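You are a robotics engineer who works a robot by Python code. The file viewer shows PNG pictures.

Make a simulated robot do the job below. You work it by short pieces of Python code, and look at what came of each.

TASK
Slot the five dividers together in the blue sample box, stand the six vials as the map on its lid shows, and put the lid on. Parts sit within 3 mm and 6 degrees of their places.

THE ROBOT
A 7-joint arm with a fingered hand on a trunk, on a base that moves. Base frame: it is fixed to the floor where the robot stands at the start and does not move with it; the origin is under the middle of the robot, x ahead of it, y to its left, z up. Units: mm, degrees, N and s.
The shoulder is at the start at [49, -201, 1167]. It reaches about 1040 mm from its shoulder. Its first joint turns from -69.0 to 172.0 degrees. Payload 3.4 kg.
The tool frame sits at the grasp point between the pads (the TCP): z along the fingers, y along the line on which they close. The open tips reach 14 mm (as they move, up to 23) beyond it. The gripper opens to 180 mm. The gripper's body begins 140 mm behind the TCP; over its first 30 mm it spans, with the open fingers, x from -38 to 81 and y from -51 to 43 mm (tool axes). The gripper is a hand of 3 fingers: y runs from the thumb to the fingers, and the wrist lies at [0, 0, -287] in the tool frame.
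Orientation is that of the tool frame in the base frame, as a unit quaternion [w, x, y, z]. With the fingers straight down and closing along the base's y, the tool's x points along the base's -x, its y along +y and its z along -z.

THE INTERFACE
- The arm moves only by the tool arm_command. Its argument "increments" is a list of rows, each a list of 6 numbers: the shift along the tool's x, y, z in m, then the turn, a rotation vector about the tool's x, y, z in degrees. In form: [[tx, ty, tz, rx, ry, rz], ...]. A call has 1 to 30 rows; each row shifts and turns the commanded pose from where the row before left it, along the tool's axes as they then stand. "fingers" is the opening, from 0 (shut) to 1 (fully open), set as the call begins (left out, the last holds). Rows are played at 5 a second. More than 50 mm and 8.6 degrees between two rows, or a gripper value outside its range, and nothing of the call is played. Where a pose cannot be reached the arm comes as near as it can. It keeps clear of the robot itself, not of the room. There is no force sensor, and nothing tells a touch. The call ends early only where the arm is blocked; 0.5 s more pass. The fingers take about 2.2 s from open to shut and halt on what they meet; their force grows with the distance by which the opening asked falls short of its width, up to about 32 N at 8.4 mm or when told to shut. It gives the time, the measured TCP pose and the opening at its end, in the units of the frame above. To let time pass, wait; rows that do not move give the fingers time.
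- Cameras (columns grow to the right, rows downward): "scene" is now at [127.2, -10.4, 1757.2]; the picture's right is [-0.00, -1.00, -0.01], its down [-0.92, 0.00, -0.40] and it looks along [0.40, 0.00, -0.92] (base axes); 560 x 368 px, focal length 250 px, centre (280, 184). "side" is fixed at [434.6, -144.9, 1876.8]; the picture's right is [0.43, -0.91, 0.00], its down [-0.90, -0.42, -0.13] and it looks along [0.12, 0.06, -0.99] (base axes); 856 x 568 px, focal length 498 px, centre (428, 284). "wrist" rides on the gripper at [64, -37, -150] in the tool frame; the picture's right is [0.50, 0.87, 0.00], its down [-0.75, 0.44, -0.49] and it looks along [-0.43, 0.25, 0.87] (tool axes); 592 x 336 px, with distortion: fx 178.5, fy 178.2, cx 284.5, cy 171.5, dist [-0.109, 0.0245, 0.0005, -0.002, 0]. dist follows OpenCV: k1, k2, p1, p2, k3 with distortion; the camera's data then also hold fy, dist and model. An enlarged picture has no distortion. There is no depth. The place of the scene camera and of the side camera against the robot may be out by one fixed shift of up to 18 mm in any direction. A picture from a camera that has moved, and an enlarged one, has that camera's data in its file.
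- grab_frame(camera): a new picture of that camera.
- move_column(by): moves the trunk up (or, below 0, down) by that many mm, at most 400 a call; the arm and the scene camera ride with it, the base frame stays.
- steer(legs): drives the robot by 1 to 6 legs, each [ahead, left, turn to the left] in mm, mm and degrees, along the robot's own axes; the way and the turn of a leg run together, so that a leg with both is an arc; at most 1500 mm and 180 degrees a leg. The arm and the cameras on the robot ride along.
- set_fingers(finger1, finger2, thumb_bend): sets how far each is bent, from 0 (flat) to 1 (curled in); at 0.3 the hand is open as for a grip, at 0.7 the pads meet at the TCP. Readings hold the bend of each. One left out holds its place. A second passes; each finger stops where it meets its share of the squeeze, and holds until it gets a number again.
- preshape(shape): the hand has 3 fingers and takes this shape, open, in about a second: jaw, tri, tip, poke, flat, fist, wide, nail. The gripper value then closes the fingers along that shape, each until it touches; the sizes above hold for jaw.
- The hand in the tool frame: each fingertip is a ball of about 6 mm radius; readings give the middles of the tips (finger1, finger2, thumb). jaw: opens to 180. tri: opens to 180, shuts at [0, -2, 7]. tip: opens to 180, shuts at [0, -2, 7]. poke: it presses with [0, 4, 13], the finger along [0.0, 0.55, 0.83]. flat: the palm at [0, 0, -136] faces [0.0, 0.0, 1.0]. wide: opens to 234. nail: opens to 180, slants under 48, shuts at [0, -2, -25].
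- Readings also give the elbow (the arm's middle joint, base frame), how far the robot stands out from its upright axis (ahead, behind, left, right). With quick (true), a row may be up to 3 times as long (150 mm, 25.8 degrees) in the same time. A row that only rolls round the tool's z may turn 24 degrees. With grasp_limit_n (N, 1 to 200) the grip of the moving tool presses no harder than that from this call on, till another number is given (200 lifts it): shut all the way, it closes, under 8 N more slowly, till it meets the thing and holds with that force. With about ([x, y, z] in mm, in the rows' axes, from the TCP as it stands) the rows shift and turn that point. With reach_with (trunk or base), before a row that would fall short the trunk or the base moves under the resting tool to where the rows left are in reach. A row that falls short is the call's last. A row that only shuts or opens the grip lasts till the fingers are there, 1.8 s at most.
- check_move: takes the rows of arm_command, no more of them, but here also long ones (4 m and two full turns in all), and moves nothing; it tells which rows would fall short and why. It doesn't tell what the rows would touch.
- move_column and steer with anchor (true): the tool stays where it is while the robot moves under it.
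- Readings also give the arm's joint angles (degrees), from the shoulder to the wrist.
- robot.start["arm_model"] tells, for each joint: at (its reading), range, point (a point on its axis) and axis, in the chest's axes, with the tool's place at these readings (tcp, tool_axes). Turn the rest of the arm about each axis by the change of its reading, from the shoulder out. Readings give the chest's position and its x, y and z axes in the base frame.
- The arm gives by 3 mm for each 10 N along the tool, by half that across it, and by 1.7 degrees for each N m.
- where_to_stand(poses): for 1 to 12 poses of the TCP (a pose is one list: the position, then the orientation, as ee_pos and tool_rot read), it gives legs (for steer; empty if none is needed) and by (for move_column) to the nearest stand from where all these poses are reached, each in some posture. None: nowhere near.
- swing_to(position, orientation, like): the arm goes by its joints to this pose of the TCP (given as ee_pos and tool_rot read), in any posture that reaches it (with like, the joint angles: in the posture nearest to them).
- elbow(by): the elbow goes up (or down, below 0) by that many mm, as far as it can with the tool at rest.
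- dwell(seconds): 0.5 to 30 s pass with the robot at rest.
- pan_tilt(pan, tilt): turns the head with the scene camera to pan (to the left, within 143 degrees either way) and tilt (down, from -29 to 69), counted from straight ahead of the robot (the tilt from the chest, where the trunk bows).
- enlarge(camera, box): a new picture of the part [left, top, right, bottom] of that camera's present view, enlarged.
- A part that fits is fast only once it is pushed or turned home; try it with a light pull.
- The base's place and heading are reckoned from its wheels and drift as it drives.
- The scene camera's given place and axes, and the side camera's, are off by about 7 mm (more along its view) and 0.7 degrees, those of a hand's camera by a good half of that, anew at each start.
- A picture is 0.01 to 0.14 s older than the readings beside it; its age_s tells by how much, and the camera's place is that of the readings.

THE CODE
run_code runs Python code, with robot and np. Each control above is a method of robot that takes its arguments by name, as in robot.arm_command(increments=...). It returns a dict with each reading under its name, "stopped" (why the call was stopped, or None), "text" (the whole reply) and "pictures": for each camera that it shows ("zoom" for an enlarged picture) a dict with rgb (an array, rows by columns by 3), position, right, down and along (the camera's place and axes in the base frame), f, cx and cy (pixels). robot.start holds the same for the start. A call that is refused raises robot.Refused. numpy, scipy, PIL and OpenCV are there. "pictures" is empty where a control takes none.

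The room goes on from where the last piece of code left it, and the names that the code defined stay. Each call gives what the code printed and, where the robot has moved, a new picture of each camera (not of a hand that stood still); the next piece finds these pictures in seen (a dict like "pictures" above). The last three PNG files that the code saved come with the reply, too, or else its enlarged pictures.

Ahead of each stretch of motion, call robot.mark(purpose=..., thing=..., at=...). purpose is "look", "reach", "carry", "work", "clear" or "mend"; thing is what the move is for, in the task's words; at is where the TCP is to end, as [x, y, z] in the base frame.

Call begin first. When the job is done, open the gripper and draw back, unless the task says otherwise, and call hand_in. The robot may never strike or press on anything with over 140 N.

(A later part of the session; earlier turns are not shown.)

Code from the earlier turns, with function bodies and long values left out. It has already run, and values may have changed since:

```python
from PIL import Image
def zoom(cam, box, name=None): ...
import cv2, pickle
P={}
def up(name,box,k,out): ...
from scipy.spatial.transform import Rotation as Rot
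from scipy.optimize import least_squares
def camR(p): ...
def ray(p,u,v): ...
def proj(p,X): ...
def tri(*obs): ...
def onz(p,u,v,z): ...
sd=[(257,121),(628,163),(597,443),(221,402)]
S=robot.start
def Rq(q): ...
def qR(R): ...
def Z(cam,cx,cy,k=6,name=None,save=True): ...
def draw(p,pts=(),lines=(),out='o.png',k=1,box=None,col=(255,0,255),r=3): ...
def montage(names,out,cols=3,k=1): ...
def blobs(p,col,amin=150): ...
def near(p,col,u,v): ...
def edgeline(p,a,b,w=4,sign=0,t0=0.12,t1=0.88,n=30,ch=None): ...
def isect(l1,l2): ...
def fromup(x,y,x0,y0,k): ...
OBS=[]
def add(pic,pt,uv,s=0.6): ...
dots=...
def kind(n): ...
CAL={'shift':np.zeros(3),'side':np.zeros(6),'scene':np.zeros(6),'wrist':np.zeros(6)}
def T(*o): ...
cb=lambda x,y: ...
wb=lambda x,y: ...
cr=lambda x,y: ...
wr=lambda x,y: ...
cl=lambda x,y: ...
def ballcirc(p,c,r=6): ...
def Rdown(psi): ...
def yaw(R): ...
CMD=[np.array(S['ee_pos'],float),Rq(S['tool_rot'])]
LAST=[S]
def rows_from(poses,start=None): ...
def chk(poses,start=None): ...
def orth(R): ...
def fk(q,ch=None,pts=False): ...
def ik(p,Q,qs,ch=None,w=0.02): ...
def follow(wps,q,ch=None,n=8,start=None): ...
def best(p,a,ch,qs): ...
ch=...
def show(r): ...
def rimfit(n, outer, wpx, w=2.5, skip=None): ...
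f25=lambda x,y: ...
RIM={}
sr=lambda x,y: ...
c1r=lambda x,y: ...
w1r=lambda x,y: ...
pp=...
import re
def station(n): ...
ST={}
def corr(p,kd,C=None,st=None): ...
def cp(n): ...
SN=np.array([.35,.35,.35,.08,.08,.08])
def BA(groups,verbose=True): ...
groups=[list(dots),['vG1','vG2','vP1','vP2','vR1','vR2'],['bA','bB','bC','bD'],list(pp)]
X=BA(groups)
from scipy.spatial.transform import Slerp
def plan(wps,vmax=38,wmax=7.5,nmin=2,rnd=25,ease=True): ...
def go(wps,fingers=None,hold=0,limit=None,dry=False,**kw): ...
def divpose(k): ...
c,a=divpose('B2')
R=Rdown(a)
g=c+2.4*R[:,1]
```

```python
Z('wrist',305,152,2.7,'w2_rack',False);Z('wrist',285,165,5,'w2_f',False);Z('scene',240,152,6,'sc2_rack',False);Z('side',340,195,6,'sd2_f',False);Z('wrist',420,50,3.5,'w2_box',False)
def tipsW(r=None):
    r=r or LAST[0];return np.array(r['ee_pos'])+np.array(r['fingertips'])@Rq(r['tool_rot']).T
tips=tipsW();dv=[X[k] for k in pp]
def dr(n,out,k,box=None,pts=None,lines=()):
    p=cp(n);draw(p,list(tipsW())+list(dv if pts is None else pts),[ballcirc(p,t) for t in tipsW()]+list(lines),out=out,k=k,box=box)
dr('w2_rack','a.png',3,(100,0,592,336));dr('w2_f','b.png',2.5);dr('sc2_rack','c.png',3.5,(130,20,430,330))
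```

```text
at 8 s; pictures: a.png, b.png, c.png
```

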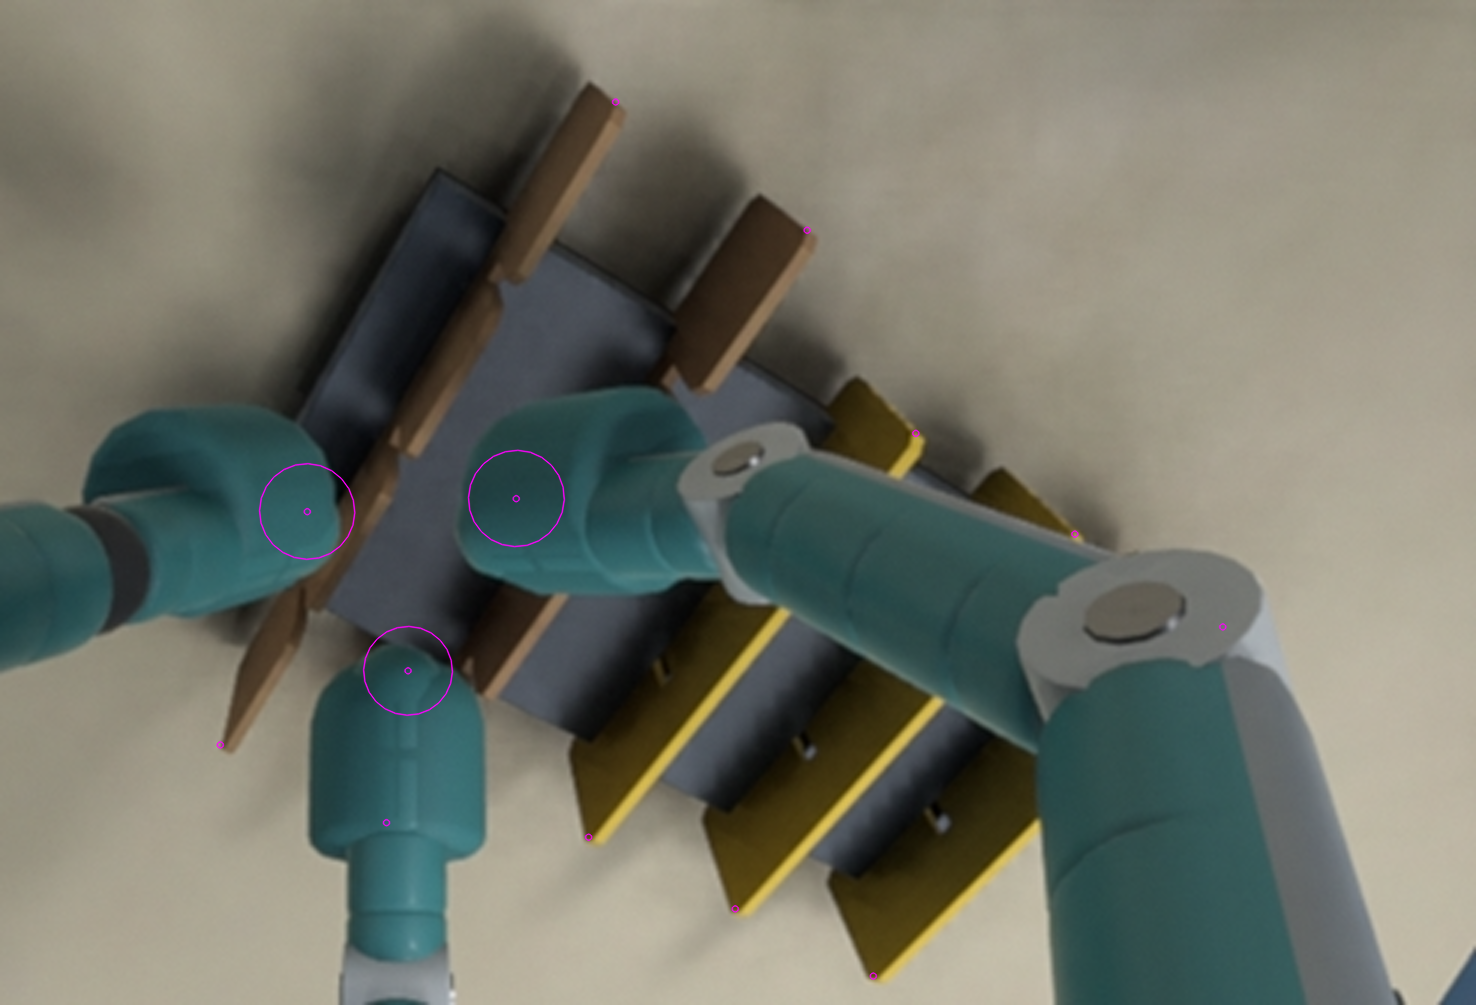

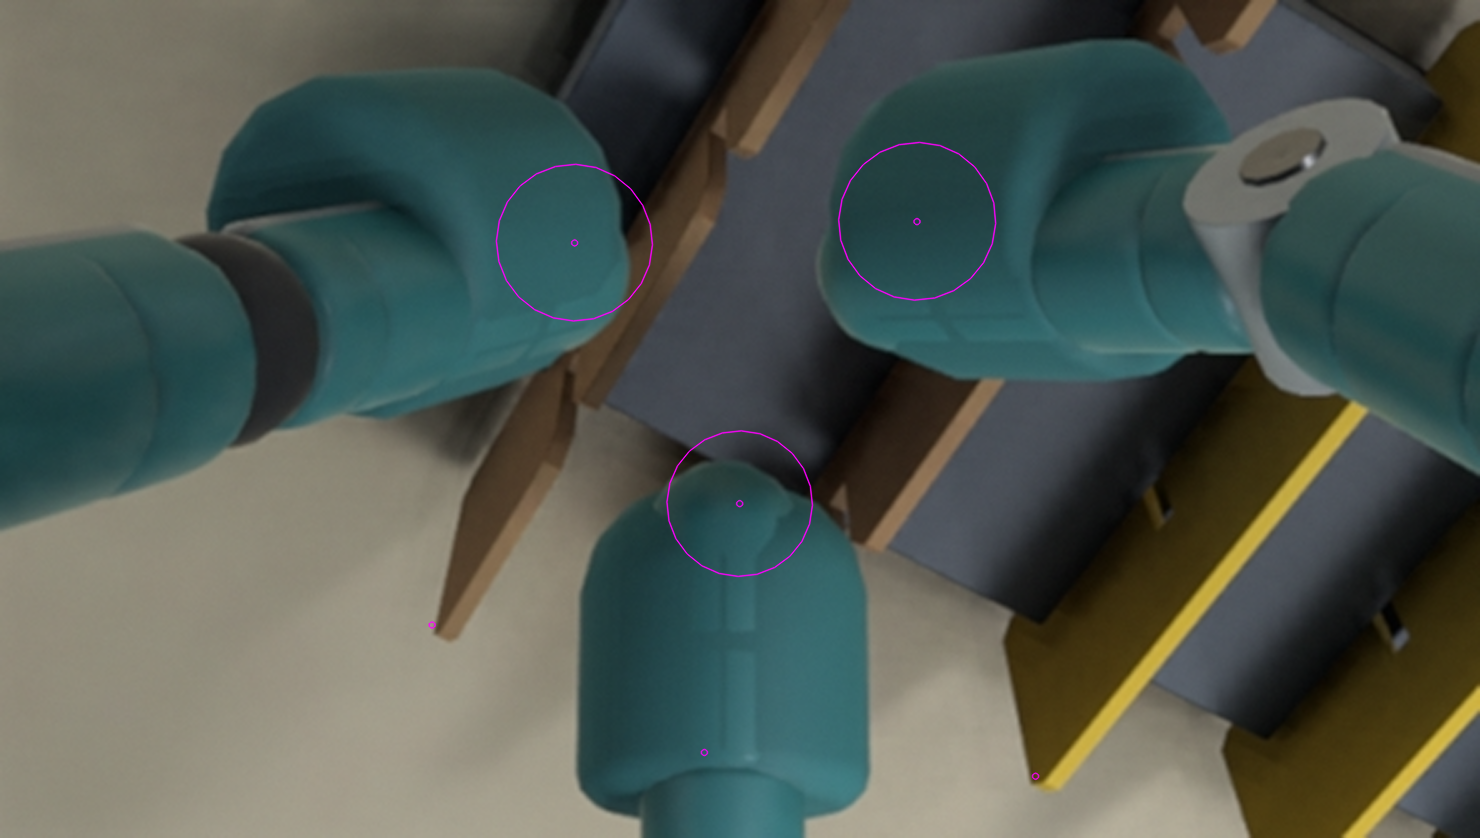

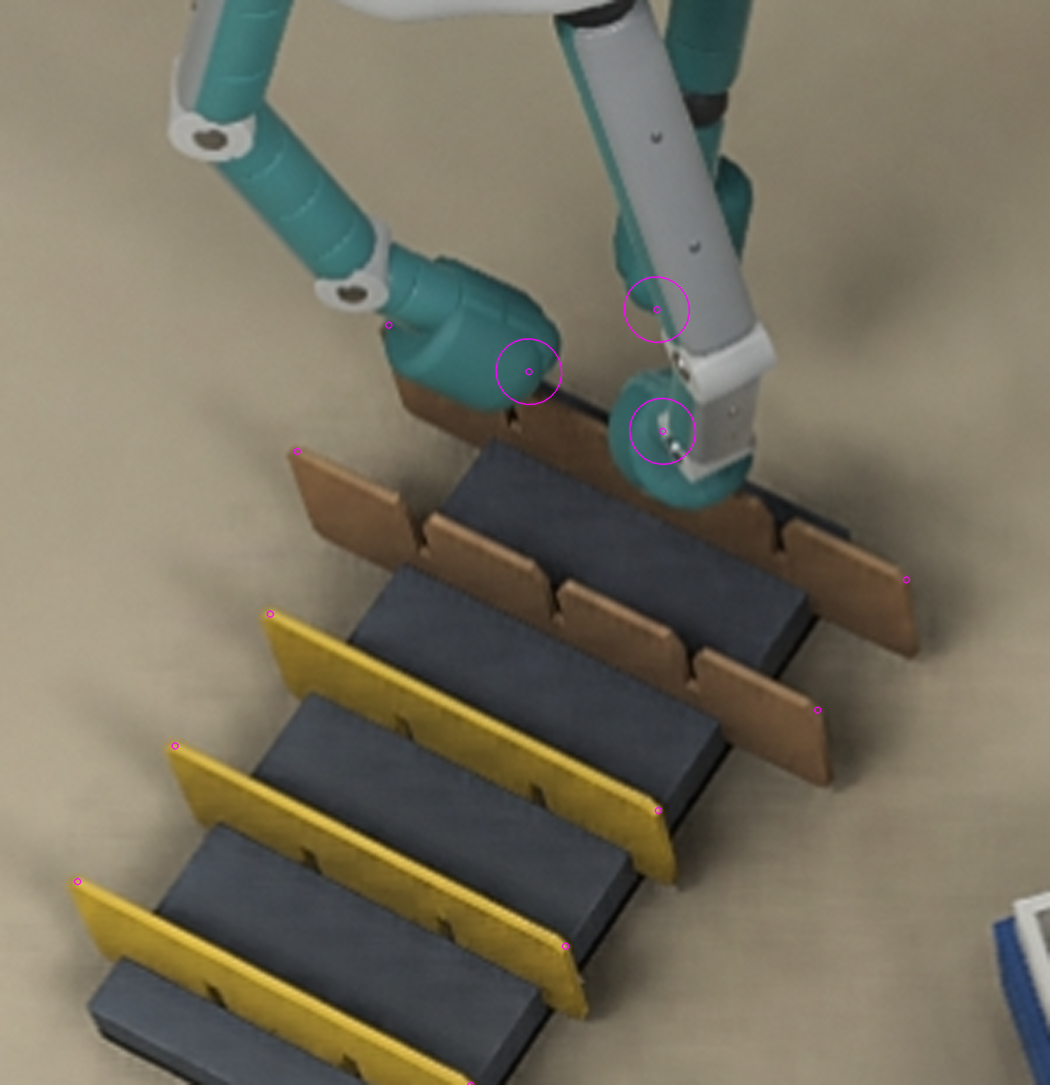

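```python
w2r=lambda x,y:('w2_rack',fromup(x,y,100,0,3)); c2r=lambda x,y:('sc2_rack',fromup(x,y,130,20,3.5))
for k,l in {'B2n':[w2r(620,111),c2r(903,582)],'B1n':[w2r(811,239),c2r(816,712)],'Y3n':[w2r(920,440),c2r(656,811)],'B2f':[w2r(230,750)],'Y3f':[w2r(596,841),c2r(271,614)],'Y2f':[w2r(744,912),c2r(175,746)],'Y1f':[w2r(881,979),c2r(78,882)],'B1f':[c2r(298,452)]}.items():
    for n,uv in l: add(n,k,uv,0.9 if k[-1]=='f' else 1.3)
X=BA(groups)
for k in['B2','B1','Y3','Y2','Y1']: print(k,divpose(k))
dv=[X[k] for k in pp]
SIL=[]
def sil(n,fi,part,pts,x0,y0,k):
    for x,y in pts: SIL.append((n,fi,part,fromup(x,y,x0,y0,k)))
sil('w2_f',2,'pad',[(209,215),(222,152),(258,108),(320,77),(400,70),(495,70),(555,98),(590,135),(610,175),(520,380),(440,405),(385,418)],0,0,2.5)
sil('w2_f',2,'ball',[(627,250),(629,285),(612,325),(590,342)],0,0,2.5)
sil('w2_f',0,'pad',[(832,200),(845,145),(875,103),(935,68),(1020,50),(1100,40),(1150,42),(1195,75),(1228,125),(950,377),(1050,381),(1130,378),(1185,355)],0,0,2.5)
sil('w2_f',0,'ball',[(822,240),(818,275),(830,315),(855,340)],0,0,2.5)
sil('w2_f',1,'pad',[(578,770),(579,680),(581,600),(595,550),(625,515),(655,497),(800,495),(835,520),(860,565),(867,620),(869,700),(869,780),(590,803),(625,815),(830,817),(860,802)],0,0,2.5)
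sil('w2_f',1,'ball',[(680,473),(705,462),(730,460),(760,468),(785,487)],0,0,2.5)
sil('sc2_rack',1,'pad',[(383,335),(392,360),(430,388),(475,408),(505,407),(535,390),(500,283),(460,263)],130,20,3.5)
sil('sc2_rack',1,'ball',[(560,338),(553,320)],130,20,3.5)
sil('sc2_rack',0,'pad',[(610,440),(615,400),(625,475),(660,500),(695,508),(730,497),(750,470)],130,20,3.5)
sil('sc2_rack',2,'pad',[(614,240),(620,275),(752,195),(745,170),(725,157),(745,240)],130,20,3.5)
dr('sd2_f','a.png',3,(250,50,650,400))
```

```text
cost 26.512579976785723 180
{'shift': array([-6.21, 14.25, -1.  ]), 'side': array([-0.91,  0.42,  1.78,  0.18, -0.25,  0.06]), 'scene': array([-2.08,  0.38, -1.75,  0.43, -0.04,  0.3 ]), 'wrist': array([-1.  , -0.17, -0.31,  0.16, -0.04,  0.14])}
sig [3.64 3.24 4.98 2.94 3.11 4.37 0.18 0.14 0.15 2.84 3.04 4.38 0.14 0.12 0.15 1.75 1.79 2.88 0.09 0.11 0.15] [1.83 1.81 3.13]
{'sc0': array([-0.04, -0.05,  0.14,  0.01, -0.  , -0.02]), 'sc1': array([ 0.02,  0.06, -0.13,  0.01,  0.  ,  0.01]), 'sc2': array([ 0.  , -0.01, -0.02, -0.01,  0.  ,  0.01]), 'w0': array([-0.02, -0.02,  0.02, -0.01, -0.03,  0.06]), 'w1': array([ 0.21,  0.18,  0.09,  0.06, -0.04, -0.02]), 'w2': array([-0.21, -0.16, -0.11, -0.04,  0.06, -0.03])}
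B2 (array([654.7 , 150.91, 890.17]), np.float64(241.2928331983648))
B1 (array([626.63, 166.35, 890.16]), np.float64(241.351911988452))
Y3 (array([598.29, 181.67, 890.18]), np.float64(241.2810299498188))
Y2 (array([570.2 , 197.02, 890.17]), np.float64(241.34705951073732))
Y1 (array([542.06, 212.39, 890.18]), np.float64(241.4439777862708))
at 8 s; pictures: a.png
```

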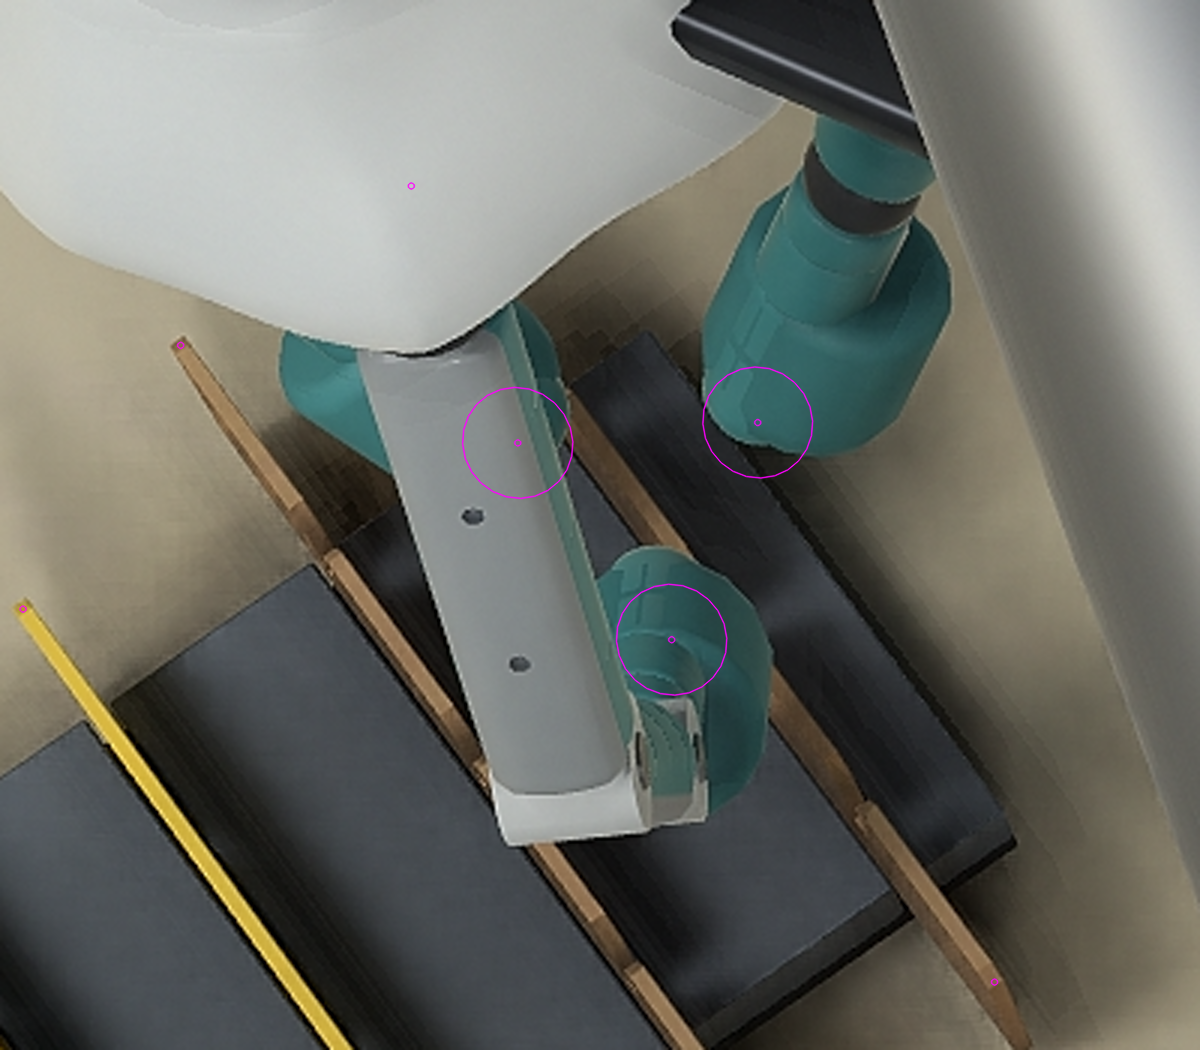

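```python
sil('sd2_f',2,'pad',[(703,345),(712,305),(750,215),(770,198),(925,228),(948,265),(950,315),(925,372),(897,422),(865,448),(825,455),(795,450)],250,50,3)
sil('sd2_f',2,'ball',[(703,400),(720,428),(745,444)],250,50,3)
sil('sd2_f',0,'pad',[(700,562),(750,605),(772,655),(770,715),(762,765),(735,797)],250,50,3)
sil('sd2_f',0,'ball',[(625,553),(650,546),(680,551)],250,50,3)
sil('sd2_f',1,'pad',[(283,345),(281,380),(295,408),(340,440),(385,467),(530,315),(552,350)],250,50,3)
R2=LAST[0]
Rt=Rq(R2['tool_rot']);pt=np.array(R2['ee_pos'])
PH=np.radians([30,150,270])
def sdf(Q,fi,part,m):
    rb,zb,al,Rb,off,back,Rc,Lh,rr=m[:9];dr_=m[9:12];tw=m[12]
    e=np.array([np.cos(PH[fi]+tw),np.sin(PH[fi]+tw),0]);z=np.array([0,0,1.])
    b=e*(rb+dr_[fi])+z*zb
    if part=='ball': return np.linalg.norm(Q-b,axis=1)-Rb
    ax=-e*np.sin(al)+z*np.cos(al);o=e*np.cos(al)+z*np.sin(al)
    c=b+o*off-ax*back;d=Q-c;h=d@ax;r=np.linalg.norm(d-np.outer(h,ax),axis=1)
    a=r-(Rc-rr);bb=np.abs(h)-(Lh-rr)
    return np.minimum(np.maximum(a,bb),0)+np.hypot(np.maximum(a,0),np.maximum(bb,0))-rr
rays=[ray(cp(n),*uv) for n,fi,part,uv in SIL]
def res(x):
    m=x[:13];sh=x[13:15];out=[]
    for (n,fi,part,uv),(o,d) in zip(SIL,rays):
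        ot=Rt.T@(o-pt)-[sh[0],sh[1],0];dt=Rt.T@d;t0=-ot@dt
        out.append(sdf(ot+np.outer(t0+np.arange(-60,60,.25),dt),fi,part,m).min()/0.4)
    return np.r_[out,(m[9:12]-[0.3,0.7,-1.0])/0.4,m[12]/0.02]
x0=np.array([16,7,.7,6,6,7,12,9,3,.3,.7,-1,0,0,0.])
s=least_squares(res,x0,loss='soft_l1');m=s.x;print(s.cost,len(s.fun));print(dict(zip('rb zb al Rb off back Rc Lh rr d1 d2 d3 tw sx sy'.split(),m.round(2))),np.degrees(m[2]));print(s.fun.round(1))
PADM=m.copy()
G=np.mgrid[0:60:.25,-30:40:.25].reshape(2,-1).T;Q=np.c_[np.zeros(len(G)),-G[:,0],G[:,1]];mm=m.copy();mm[9:13]=0
ins=sdf(Q,2,'pad',mm)<0;print('pad r range',G[ins,0].min(),G[ins,0].max(),'z range',G[ins,1].min(),G[ins,1].max(),'r at lowest',G[ins][np.argmax(G[ins,1])],'z at outermost',G[ins][np.argmax(G[ins,0])])
```

```text
39.525461104040616 112
{'rb': np.float64(17.13), 'zb': np.float64(1.65), 'al': np.float64(-5.57), 'Rb': np.float64(7.59), 'off': np.float64(4.67), 'back': np.float64(8.4), 'Rc': np.float64(11.85), 'Lh': np.float64(14.16), 'rr': np.float64(8.18), 'd1': np.float64(0.45), 'd2': np.float64(0.07), 'd3': np.float64(-0.77), 'tw': np.float64(-0.02), 'sx': np.float64(-2.16), 'sy': np.float64(-1.24)} -319.2576247389164
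[-1.5 -1.  -1.7 -2.2 -1.   0.7  0.6  0.6  0.5 -0.3  2.1  3.5 -0.2  0.1 -0.2 -1.2 -0.1  0.3 -0.  -0.8 -0.1  0.2  1.6  0.8  0.1  0.6 -0.   0.2  1.
 -0.3  0.5  1.1  0.8  0.5 -0.  -0.2 -0.2  0.1  0.5  1.3  0.7 -0.4 -0.5 -0.6  0.4  0.8 -2.9 -1.9  0.7  0.   0.5  0.6  0.4 -0.2  0.9  0.1 -0.5 -1.2
 -1.4  0.3 -1.4 -1.1 -0.6 -0.2  0.1  1.8 -0.4  0.4  0.8  1.4  0.4 -0.8 -1.5 -0.6  1.8  0.6 -0.7 -1.8 -2.1  2.2  1.3 -0.7 -0.3 -0.8  0.3  1.6  0.9
 -0.5 -1.3 -1.4 -0.8 -0.3  0.9 -0.7 -0.5 -0.2  1.3  1.2  0.5  0.4  0.1 -1.2  0.6  0.7 -0.4 -1.1 -0.8 -0.4  0.4 -1.6  0.6 -0.8]
pad r range 11.5 41.0 z range -16.75 13.25 r at lowest [23.5  13.25] z at outermost [41. -4.]
at 8 s; pictures: none, as the robot has not moved
```

```python
def crop(n,box,k):
    return cv2.resize(P[n]['rgb'][box[1]:box[3],box[0]:box[2]],None,fx=k,fy=k,interpolation=cv2.INTER_CUBIC)
def grid(im,step=100):
    return im
ims=[crop('w2_f',(190,70,280,160),6),crop('w2_f',(310,70,400,160),6),crop('w2_f',(245,165,335,255),6),
     crop('sc2_rack',(245,80,305,140),9),crop('sd2_f',(470,140,560,230),6),crop('sd2_f',(430,215,520,305),6)]
Image.fromarray(np.vstack([np.hstack(ims[:3]),np.hstack(ims[3:])])).save('a.png')
ims=[]
for n in ['w0_f1','w0_f2','w0_f3']:
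    ims.append(crop(n,(0,0,592,336),1.5))
Image.fromarray(np.vstack(ims)).save('b.png')
```

```text
at 8 s; pictures: a.png, b.png
```

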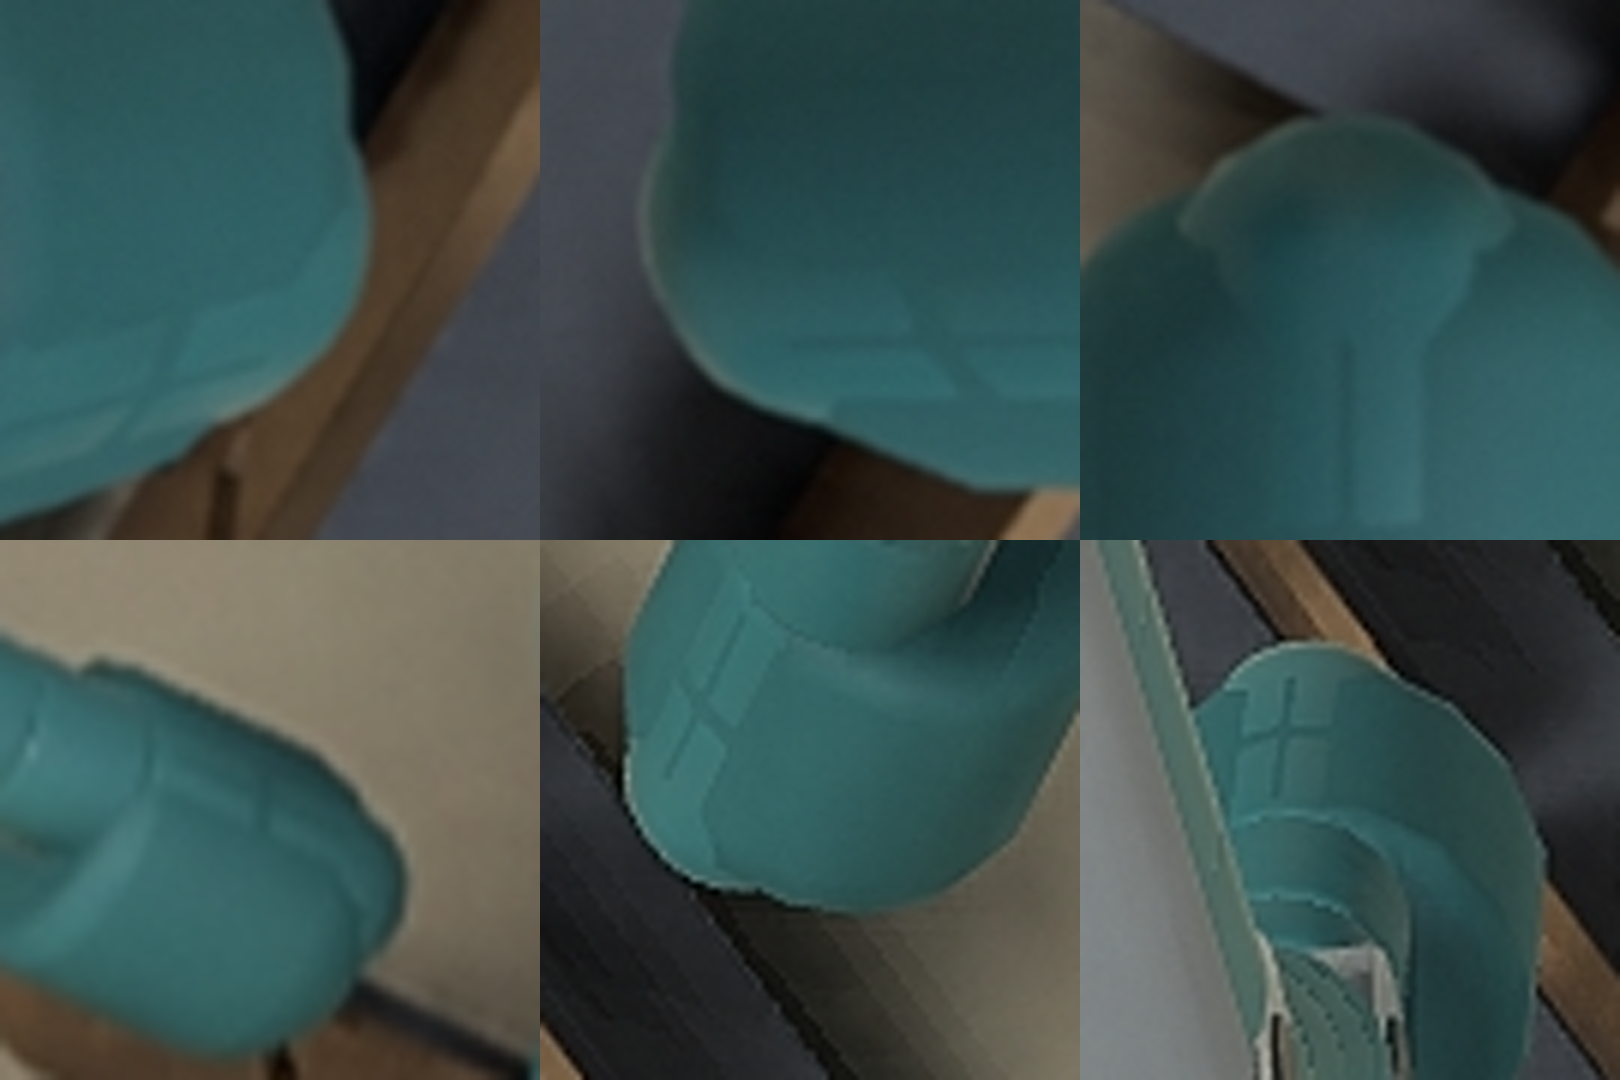

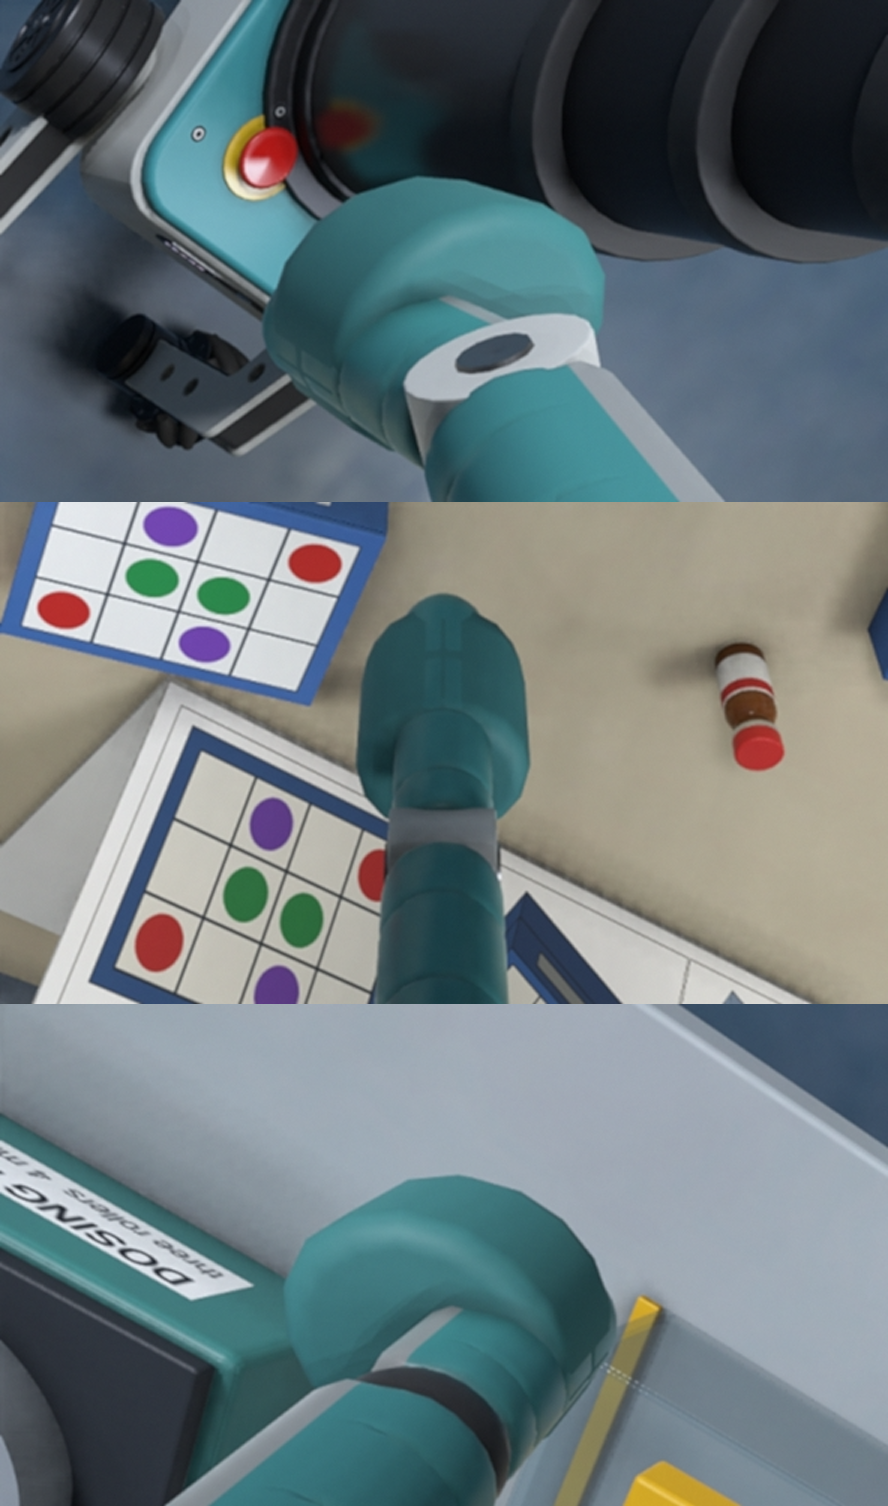

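```python
READ={'w0':S,'w2':R2}
for s_,n in [('w0','w0_box'),('w2','w2_f')]:
    r=READ[s_];Rr=Rq(r['tool_rot']);print(Rr.T@(P[n]['position']-r['ee_pos']),(camR(P[n])@Rr).round(4).ravel().tolist())
BALL=[]
def ball(n,st,fi,pts,x0,y0,k,s=0.25):
    for x,y in pts: BALL.append((n,st,fi,fromup(x,y,x0,y0,k),s))
ball('w2_f','w2',2,[(357,150),(368,200),(371,240),(360,290),(330,340),(295,372)],190,70,6)
ball('w2_f','w2',0,[(125,135),(104,180),(98,225),(108,275),(135,330),(175,380)],310,70,6)
ball('w2_f','w2',1,[(103,205),(135,163),(180,132),(240,115),(300,118),(355,143),(405,180)],245,165,6)
ball('sc2_rack','w2',1,[(368,272),(395,305),(407,345),(403,385),(380,418)],245,80,9,.5)
ball('sd2_f','w2',2,[(84,235),(97,285),(125,325),(170,346),(210,350)],470,140,6)
ball('sd2_f','w2',0,[(150,133),(180,110),(220,101),(265,107),(300,128)],430,215,6)
ball('w0_f2','w0',1,[(411,112),(422,99),(443,92),(463,98),(477,112)],0,0,1.5)
WPIC={'w0':'w0_box','w2':'w2_f'}
def toolpt(st,pt_,Sx):
    # true place of a tool-frame point at a station (station noise acts about the camera)
    r=READ[st];W=np.array(r['ee_pos'])+Rq(r['tool_rot'])@pt_
    p=P[WPIC[st]];R=orth(camR(p));c=Sx.get(st,np.zeros(6));loc=R@(W-p['position'])
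    R2_=Rot.from_rotvec(np.radians(c[3:])).as_matrix()@R
    return p['position']+R.T@c[:3]+R2_.T@loc
def BA(groups,verbose=True,wsig=(2.5,2.5,5.),freeb=1e-3):
    pts=sorted({o[1] for o in OBS}); X0=[tri(*[(cp(o[0]),o[2],o[3]) for o in OBS if o[1]==k])[0] for k in pts]
    sts=sorted({station(o[0]) for o in OBS if not o[0].startswith('sd')});ns=6*len(sts)
    tk=sorted({(b[1],b[2]) for b in BALL});nt=3*len(tk)+2
    x0=np.r_[CAL['shift'],CAL['side'],CAL['scene'],CAL['wrist'],np.ravel([ST.get(s,np.zeros(6)) for s in sts]),np.ravel(X0),np.zeros(nt)]
    def un(x): return {'shift':x[:3],'side':x[3:9],'scene':x[9:15],'wrist':x[15:21]},dict(zip(sts,x[21:21+ns].reshape(-1,6))),dict(zip(pts,x[21+ns:-nt].reshape(-1,3)))
    by={}
    for o in OBS: by.setdefault(o[0],[]).append(o)
    def f(x):
        C,Sx,X=un(x);r=[];dt=dict(zip(tk,x[-nt:-2].reshape(-1,3)))
        for n,l in by.items():
            c=corr(n,kind(n),C,Sx.get(station(n)))
            r.append(((proj(c,np.array([X[o[1]] for o in l]))-np.array([o[2:4] for o in l]))/np.array([[o[4]] for o in l])).ravel())
        r+= [C['shift']/10,C['side']/[4,4,7,.45,.45,.45],C['scene']/[4,4,7,.45,.45,.45],C['wrist']/[*wsig,.27,.27,.27]]+[v/SN for v in Sx.values()]
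        for g in groups:
            z=np.array([X[k][2] for k in g]);r.append((z-z.mean())/0.15)
        r+=[x[-nt:-2]/0.4,[x[-2]/0.5,x[-1]/freeb]]
        cs={n:corr(n,kind(n),C,Sx.get(station(n))) for n in {b[0] for b in BALL}}
        tw={k:toolpt(k[0],np.array(READ[k[0]]['fingertips'][k[1]])+dt[k]+[0,0,x[-1]],Sx) for k in tk}
        rb=[]
        for n,st,fi,uv,s in BALL:
            o,d=ray(cs[n],*uv);rb.append((np.linalg.norm(np.cross(tw[st,fi]-o,d))-6-x[-2])/s)
        r.append(rb)
        return np.concatenate(r)
    s=least_squares(f,x0);C,Sx,X=un(s.x);sg=np.sqrt(np.diag(np.linalg.inv(s.jac.T@s.jac)))
    CAL.update(C);ST.update(Sx)
    if verbose:
        print('cost',s.cost,len(s.fun)-len(x0));print(C);print('sig',sg[:21],sg[21+ns:21+ns+3]);print(Sx);print('tips',s.x[-nt:],sg[-2:],'ballres',s.fun[-len(BALL):].round(1))
    return X
X=BA(groups,freeb=10);print(divpose('B2'))
X=BA(groups);print(divpose('B2'))
```

```text
[  62.4  -37.1 -149.9] [0.4991, 0.8665, -0.0038, -0.7556, 0.433, -0.4915, -0.4243, 0.2483, 0.8709]
[  62.58  -35.72 -148.93] [0.4992, 0.8665, 0.001, -0.755, 0.4355, -0.4903, -0.4252, 0.2439, 0.8717]
cost 36.41628904328682 219
{'shift': array([-7.43, 14.82, -2.56]), 'side': array([-1.  ,  0.86,  2.25,  0.2 , -0.29,  0.  ]), 'scene': array([-1.73, -0.04, -1.19,  0.42, -0.09,  0.25]), 'wrist': array([ 0.91, -0.85, -0.56,  0.12, -0.02,  0.1 ])}
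sig [3.54 3.14 5.17 2.91 3.09 4.43 0.18 0.13 0.07 2.85 3.05 4.45 0.13 0.1  0.09 0.35 1.69 3.   0.08 0.09 0.09] [0.52 0.58 3.45]
{'sc0': array([-0.04, -0.05,  0.14,  0.01, -0.  , -0.02]), 'sc1': array([ 0.02,  0.06, -0.13,  0.01,  0.  ,  0.02]), 'sc2': array([ 0.01, -0.01, -0.02, -0.01, -0.  ,  0.01]), 'w0': array([-0.12, -0.01,  0.06,  0.  ,  0.01,  0.04]), 'w1': array([ 0.24,  0.22,  0.14,  0.07, -0.04, -0.04]), 'w2': array([-0.17, -0.13, -0.16, -0.04,  0.05, -0.04])}
tips [-0.35 -0.38 -0.11 -0.77  0.56 -0.15  0.42  0.06  0.2   0.54 -0.24  0.06  0.1  -5.19] [0.15 3.43] ballres [ 0.4  0.2  0.5  0.4 -0.  -0.4 -0.4  0.3  0.5  0.2 -0.   0.6 -0.1  0.1  0.1  0.1  0.2 -0.1  0.6  0.5 -0.3 -0.5 -0.1  0.1 -0.4 -0.6  0.  -0.4 -0.2
  0.4  0.5 -0.1 -0.4 -1.  -0.5  0.4  0.6 -0.3 -1. ]
(array([652.77, 149.66, 890.81]), np.float64(241.23073347551792))
cost 37.56108973681445 219
{'shift': array([-7.56, 14.73, -6.64]), 'side': array([-0.92,  0.89,  3.2 ,  0.2 , -0.29, -0.  ]), 'scene': array([-1.78,  0.16, -0.31,  0.43, -0.09,  0.25]), 'wrist': array([ 0.9 , -3.34,  3.81,  0.11, -0.02,  0.1 ])}
sig [3.54 3.14 4.41 2.91 3.09 4.38 0.18 0.13 0.07 2.85 3.04 4.41 0.13 0.1  0.09 0.35 0.36 0.81 0.08 0.09 0.09] [0.52 0.58 0.72]
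{'sc0': array([-0.04, -0.05,  0.14,  0.01, -0.  , -0.02]), 'sc1': array([ 0.02,  0.06, -0.13,  0.01,  0.  ,  0.02]), 'sc2': array([ 0.01, -0.01, -0.01, -0.01, -0.  ,  0.01]), 'w0': array([-0.12, -0.01,  0.05,  0.01,  0.02,  0.04]), 'w1': array([ 0.24,  0.23,  0.16,  0.07, -0.03, -0.04]), 'w2': array([-0.17, -0.13, -0.17, -0.04,  0.05, -0.04])}
tips [-0.37 -0.35 -0.14 -0.79  0.55 -0.16  0.41  0.05  0.18  0.53 -0.24  0.05  0.09 -0.  ] [0.15 0.  ] ballres [ 0.4  0.2  0.5  0.4  0.  -0.4 -0.4  0.2  0.5  0.2 -0.   0.6 -0.1  0.1  0.1  0.1  0.2 -0.1  0.7  0.5 -0.2 -0.4 -0.1  0.1 -0.4 -0.6  0.  -0.4 -0.2
  0.4  0.5 -0.1 -0.4 -0.9 -0.5  0.4  0.5 -0.3 -1. ]
(array([652.76, 149.63, 885.71]), np.float64(241.2273269342432))
at 8 s; pictures: none, as the robot has not moved
```

```python
READ['w1']={'ee_pos':[604.3,79.3,1036.8],'tool_rot':[-0.003,-0.51,0.86,0.0]};WPIC['w1']='w1_box'
for s_ in ['w0','w1','w2']:
    r=READ[s_];n=WPIC[s_];Rr=Rq(r['tool_rot']);print(r['ee_pos'],r['tool_rot'],Rr.T@(P[n]['position']-r['ee_pos']),(camR(P[n])@Rr).round(4).ravel().tolist())
for i in range(3):
    r=robot.grab_frame(camera='wrist');p=r['pictures']['wrist'];print(r.get('ee_pos'),r.get('tool_rot'),r.get('fingertips'),p['position'],p['along'].tolist(),r.get('time'))
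print(R2['pictures']['wrist']['position'],R2['pictures']['wrist']['along'].tolist(),P['w2_f']['position'],P['w2_f']['along'].tolist())
print(r['text'])
ch=(np.array(R2['chest position']),orth(np.array(R2['chest axes']).T));print(fk(np.array(R2['joint angles']),ch))
print(seen['wrist']['position'])
```

```text
[316.7, -417.3, 1162.5] [0.0, 0.0, 1.0, 0.0] [  62.4  -37.1 -149.9] [0.4991, 0.8665, -0.0038, -0.7556, 0.433, -0.4915, -0.4243, 0.2483, 0.8709]
[604.3, 79.3, 1036.8] [-0.003, -0.51, 0.86, 0.0] [  62.81  -38.02 -147.89] [0.5008, 0.8656, -0.0003, -0.7528, 0.4354, -0.4937, -0.4272, 0.2474, 0.8697]
[653.1, 150.6, 929.3] [0.0, -0.511, 0.86, 0.001] [  62.58  -35.72 -148.93] [0.4992, 0.8665, 0.001, -0.755, 0.4355, -0.4903, -0.4252, 0.2439, 0.8717]
None None None [ 654.7   78.3 1078.1] [-0.0118, 0.4916, -0.8708] None
None None None [ 654.7   78.3 1078.1] [-0.0118, 0.4916, -0.8708] None
None None None [ 654.7   78.3 1078.1] [-0.0118, 0.4916, -0.8708] None
Traceback (most recent call last):
  File "code27", line 6, in <module>
    print(R2['pictures']['wrist']['position'],R2['pictures']['wrist']['along'].tolist(),P['w2_f']['position'],P['w2_f']['along'].tolist())
          ~~~~~~~~~~~~~~^^^^^^^^^
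KeyError: 'wrist'
at 8 s; pictures: none, as the robot has not moved
```

```python
MS=[]
def addmount(r,p):
    Rr=Rq(r['tool_rot']);MS.append((Rr.T@(p['position']-r['ee_pos']),orth(camR(p))@Rr))
for s_ in ['w0','w1','w2']: addmount(READ[s_],P[WPIC[s_]])
MT=np.mean([m[0] for m in MS],0);MR=Rot.from_matrix([m[1] for m in MS]).mean().as_matrix();print(MT,MR.round(4).tolist())
def toolpose(p,c=np.zeros(6)):
    R=orth(camR(p));pos=p['position']+R.T@c[:3];R=Rot.from_rotvec(np.radians(c[3:])).as_matrix()@R
    Rt=R.T@MR;return pos-Rt@MT,Rt
def toolpt(st,pt_,Sx):
    a,A=toolpose(P[WPIC[st]],Sx.get(st,np.zeros(6)));return a+A@pt_
X=BA(groups)
for k in['B2','B1','Y3','Y2','Y1']: print(k,divpose(k))
a,A=toolpose(P['w2_f'],ST['w2']);print('tool',a,yaw(A),np.degrees(A[:2,2]),'cmd',CMD[0],yaw(CMD[1]))
print('divider in tool',A.T@(X['B2f']-a),A.T@(X['B2n']-a))
for k in X: print(k,X[k])
```

```text
[  62.6   -36.95 -148.91] [[0.4997, 0.8662, -0.001], [-0.7545, 0.4347, -0.4918], [-0.4256, 0.2465, 0.8707]]
cost 36.34884399532634 219
{'shift': array([-7.95, 14.81, -6.68]), 'side': array([-1.02,  1.08,  3.33,  0.18, -0.28,  0.01]), 'scene': array([-1.79, -0.  , -0.3 ,  0.44, -0.08,  0.26]), 'wrist': array([ 1.45, -3.03,  3.65,  0.12, -0.02,  0.09])}
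sig [3.54 3.14 4.41 2.91 3.09 4.38 0.18 0.13 0.07 2.85 3.04 4.41 0.13 0.1  0.09 0.35 0.36 0.81 0.08 0.09 0.09] [0.52 0.58 0.72]
{'sc0': array([-0.04, -0.05,  0.14,  0.01, -0.  , -0.02]), 'sc1': array([ 0.03,  0.06, -0.13,  0.01,  0.  ,  0.02]), 'sc2': array([ 0.  , -0.  , -0.01, -0.01,  0.  ,  0.01]), 'w0': array([-0.11, -0.06,  0.05, -0.02,  0.01,  0.06]), 'w1': array([ 0.23,  0.24,  0.21,  0.07, -0.03, -0.03]), 'w2': array([-0.22, -0.12, -0.24, -0.03,  0.05, -0.03])}
tips [-0.04 -0.12  0.04 -0.85  0.47 -0.2   0.28 -0.02  0.06  0.42 -0.4   0.04  0.13 -0.  ] [0.15 0.  ] ballres [ 0.3  0.1  0.4  0.4 -0.  -0.4 -0.5  0.2  0.5  0.2  0.   0.7 -0.1  0.1  0.1  0.1  0.1 -0.2  0.6  0.7 -0.1 -0.3 -0.1  0.  -0.4 -0.6  0.1 -0.4 -0.2
  0.4  0.5 -0.1 -0.3 -0.9 -0.7  0.3  0.7 -0.  -0.7]
B2 (array([652.22, 149.88, 886.04]), np.float64(241.23458966335966))
B1 (array([624.24, 165.29, 886.02]), np.float64(241.2978434540108))
Y3 (array([596.01, 180.59, 886.04]), np.float64(241.22132300881978))
Y2 (array([568.02, 195.91, 886.04]), np.float64(241.28082010636822))
Y1 (array([539.99, 211.26, 886.05]), np.float64(241.37702765024636))
tool [652.75 150.64 929.29] 241.34874770008645 [ 0.09 -0.04] cmd [653.31 150.86 928.44] 241.12120724968037
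divider in tool [-56.84   0.06  43.25] [58.7   0.29 43.26]
B1f [651.92 215.83 886.03]
B1n [596.57 114.74 886.02]
B2f [680.02 200.53 886.05]
B2n [624.41  99.24 886.02]
Y1f [560.39 248.65 886.04]
Y1n [519.58 173.87 886.06]
Y2f [588.52 233.32 886.04]
Y2n [547.53 158.51 886.03]
Y3f [616.56 217.99 886.05]
Y3n [575.47 143.19 886.03]
bA [553.25  75.01 890.44]
bB [592.25 -39.85 890.45]
bC [506.03 -69.2  890.41]
bD [467.14  45.58 890.5 ]
dG1 [ 687.55 -305.54  882.66]
dG2 [ 692.88 -334.14  882.66]
dP1 [ 716.19 -300.25  882.65]
dP2 [ 664.26 -339.4   882.65]
dR1 [ 726.73 -357.49  882.66]
dR2 [ 653.71 -282.19  882.67]
vG1 [ 448.4  -106.04  896.95]
vG2 [ 508.31 -291.41  896.98]
vP1 [404.93 -91.25 896.94]
vP2 [ 725.29 -202.41  896.96]
vR1 [641.71 -80.66 896.94]
vR2 [ 421.11 -355.66  896.98]
at 8 s; pictures: none, as the robot has not moved
```

```python
NST=[3]
def snap(r=None):
    """register the present rest pose as a station; returns name, true tool pose"""
    r=r or LAST[0];st='w%d'%NST[0];NST[0]+=1
    p=robot.grab_frame(camera='wrist')['pictures']['wrist'];P[st+'_full']=p;WPIC[st]=st+'_full';READ[st]=r;addmount(r,p)
    a,A=toolpose(p);print(st,'cam-based tool',a,'yaw %.2f'%yaw(A),'tilt',np.degrees(A[:2,2]),'minus cmd',a-CMD[0],'%.2f'%((yaw(A)-yaw(CMD[1])+180)%360-180))
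    return st,a,A
c,a_=divpose('B2');R=Rdown(a_-0.15);g=c+2.2*R[:,1];g[2]=886.5;g-=[-0.5,-0.2,0.6]
robot.mark(purpose='reach',thing='first brown divider',at=g.tolist())
r=go([(g+[0,0,22],R),(g,R)],vmax=14,rnd=8)
r=robot.arm_command(increments=[[0]*6],fingers=0,grasp_limit_n=15);show(r)
st,a,A=snap()
n=st[1:]
Z('wrist',290,160,2.7,st+'_a',False);Z('scene',240,152,6,'sc'+n+'_a',False);Z('side',340,195,6,'sd'+n+'_a',False)
dr(st+'_a','a.png',2.5);dr('sc'+n+'_a','b.png',3.5,(130,20,430,330));dr('sd'+n+'_a','c.png',2.5,(250,50,650,400))
```

```text
t 9.7 stopped None pos [649.1, 154.1, 885.8] yaw 241.44 z-axis tilt deg [0.1  0.06] grip 23.5 tips [[16.2, 9.2, 7.4], [-16.7, 9.1, 6.9], [0.1, -19.0, 7.5]] q [102.9, -6.7, -107.5, 41.6, -71.5, 83.5, 74.7]
   err [-1.69  2.95 -0.1 ] [ 0.06 -0.1   0.35] chest [32.8, -1.7, 1168.7] [0.3, -3.5, -0.2]
t 11.0 stopped None pos [649.5, 153.9, 885.5] yaw 241.34 z-axis tilt deg [ 0.06 -0.1 ] grip 2.0 tips [[4.7, 1.0, 6.1], [-3.3, 0.3, 5.8], [0.8, -4.0, 4.6]] q [102.9, -6.7, -107.5, 41.6, -71.6, 83.4, 74.7]
   err [-1.29  2.75 -0.4 ] [-0.1  -0.06  0.25] chest [33.0, -1.7, 1168.6] [0.3, -3.5, -0.2]
w3 cam-based tool [650.68 150.9  887.17] yaw 241.38 tilt [ 0.12 -0.1 ] minus cmd [-0.11 -0.25  1.27] 0.29
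at 11 s; pictures: scene, wrist, side, a.png, b.png, c.png
```

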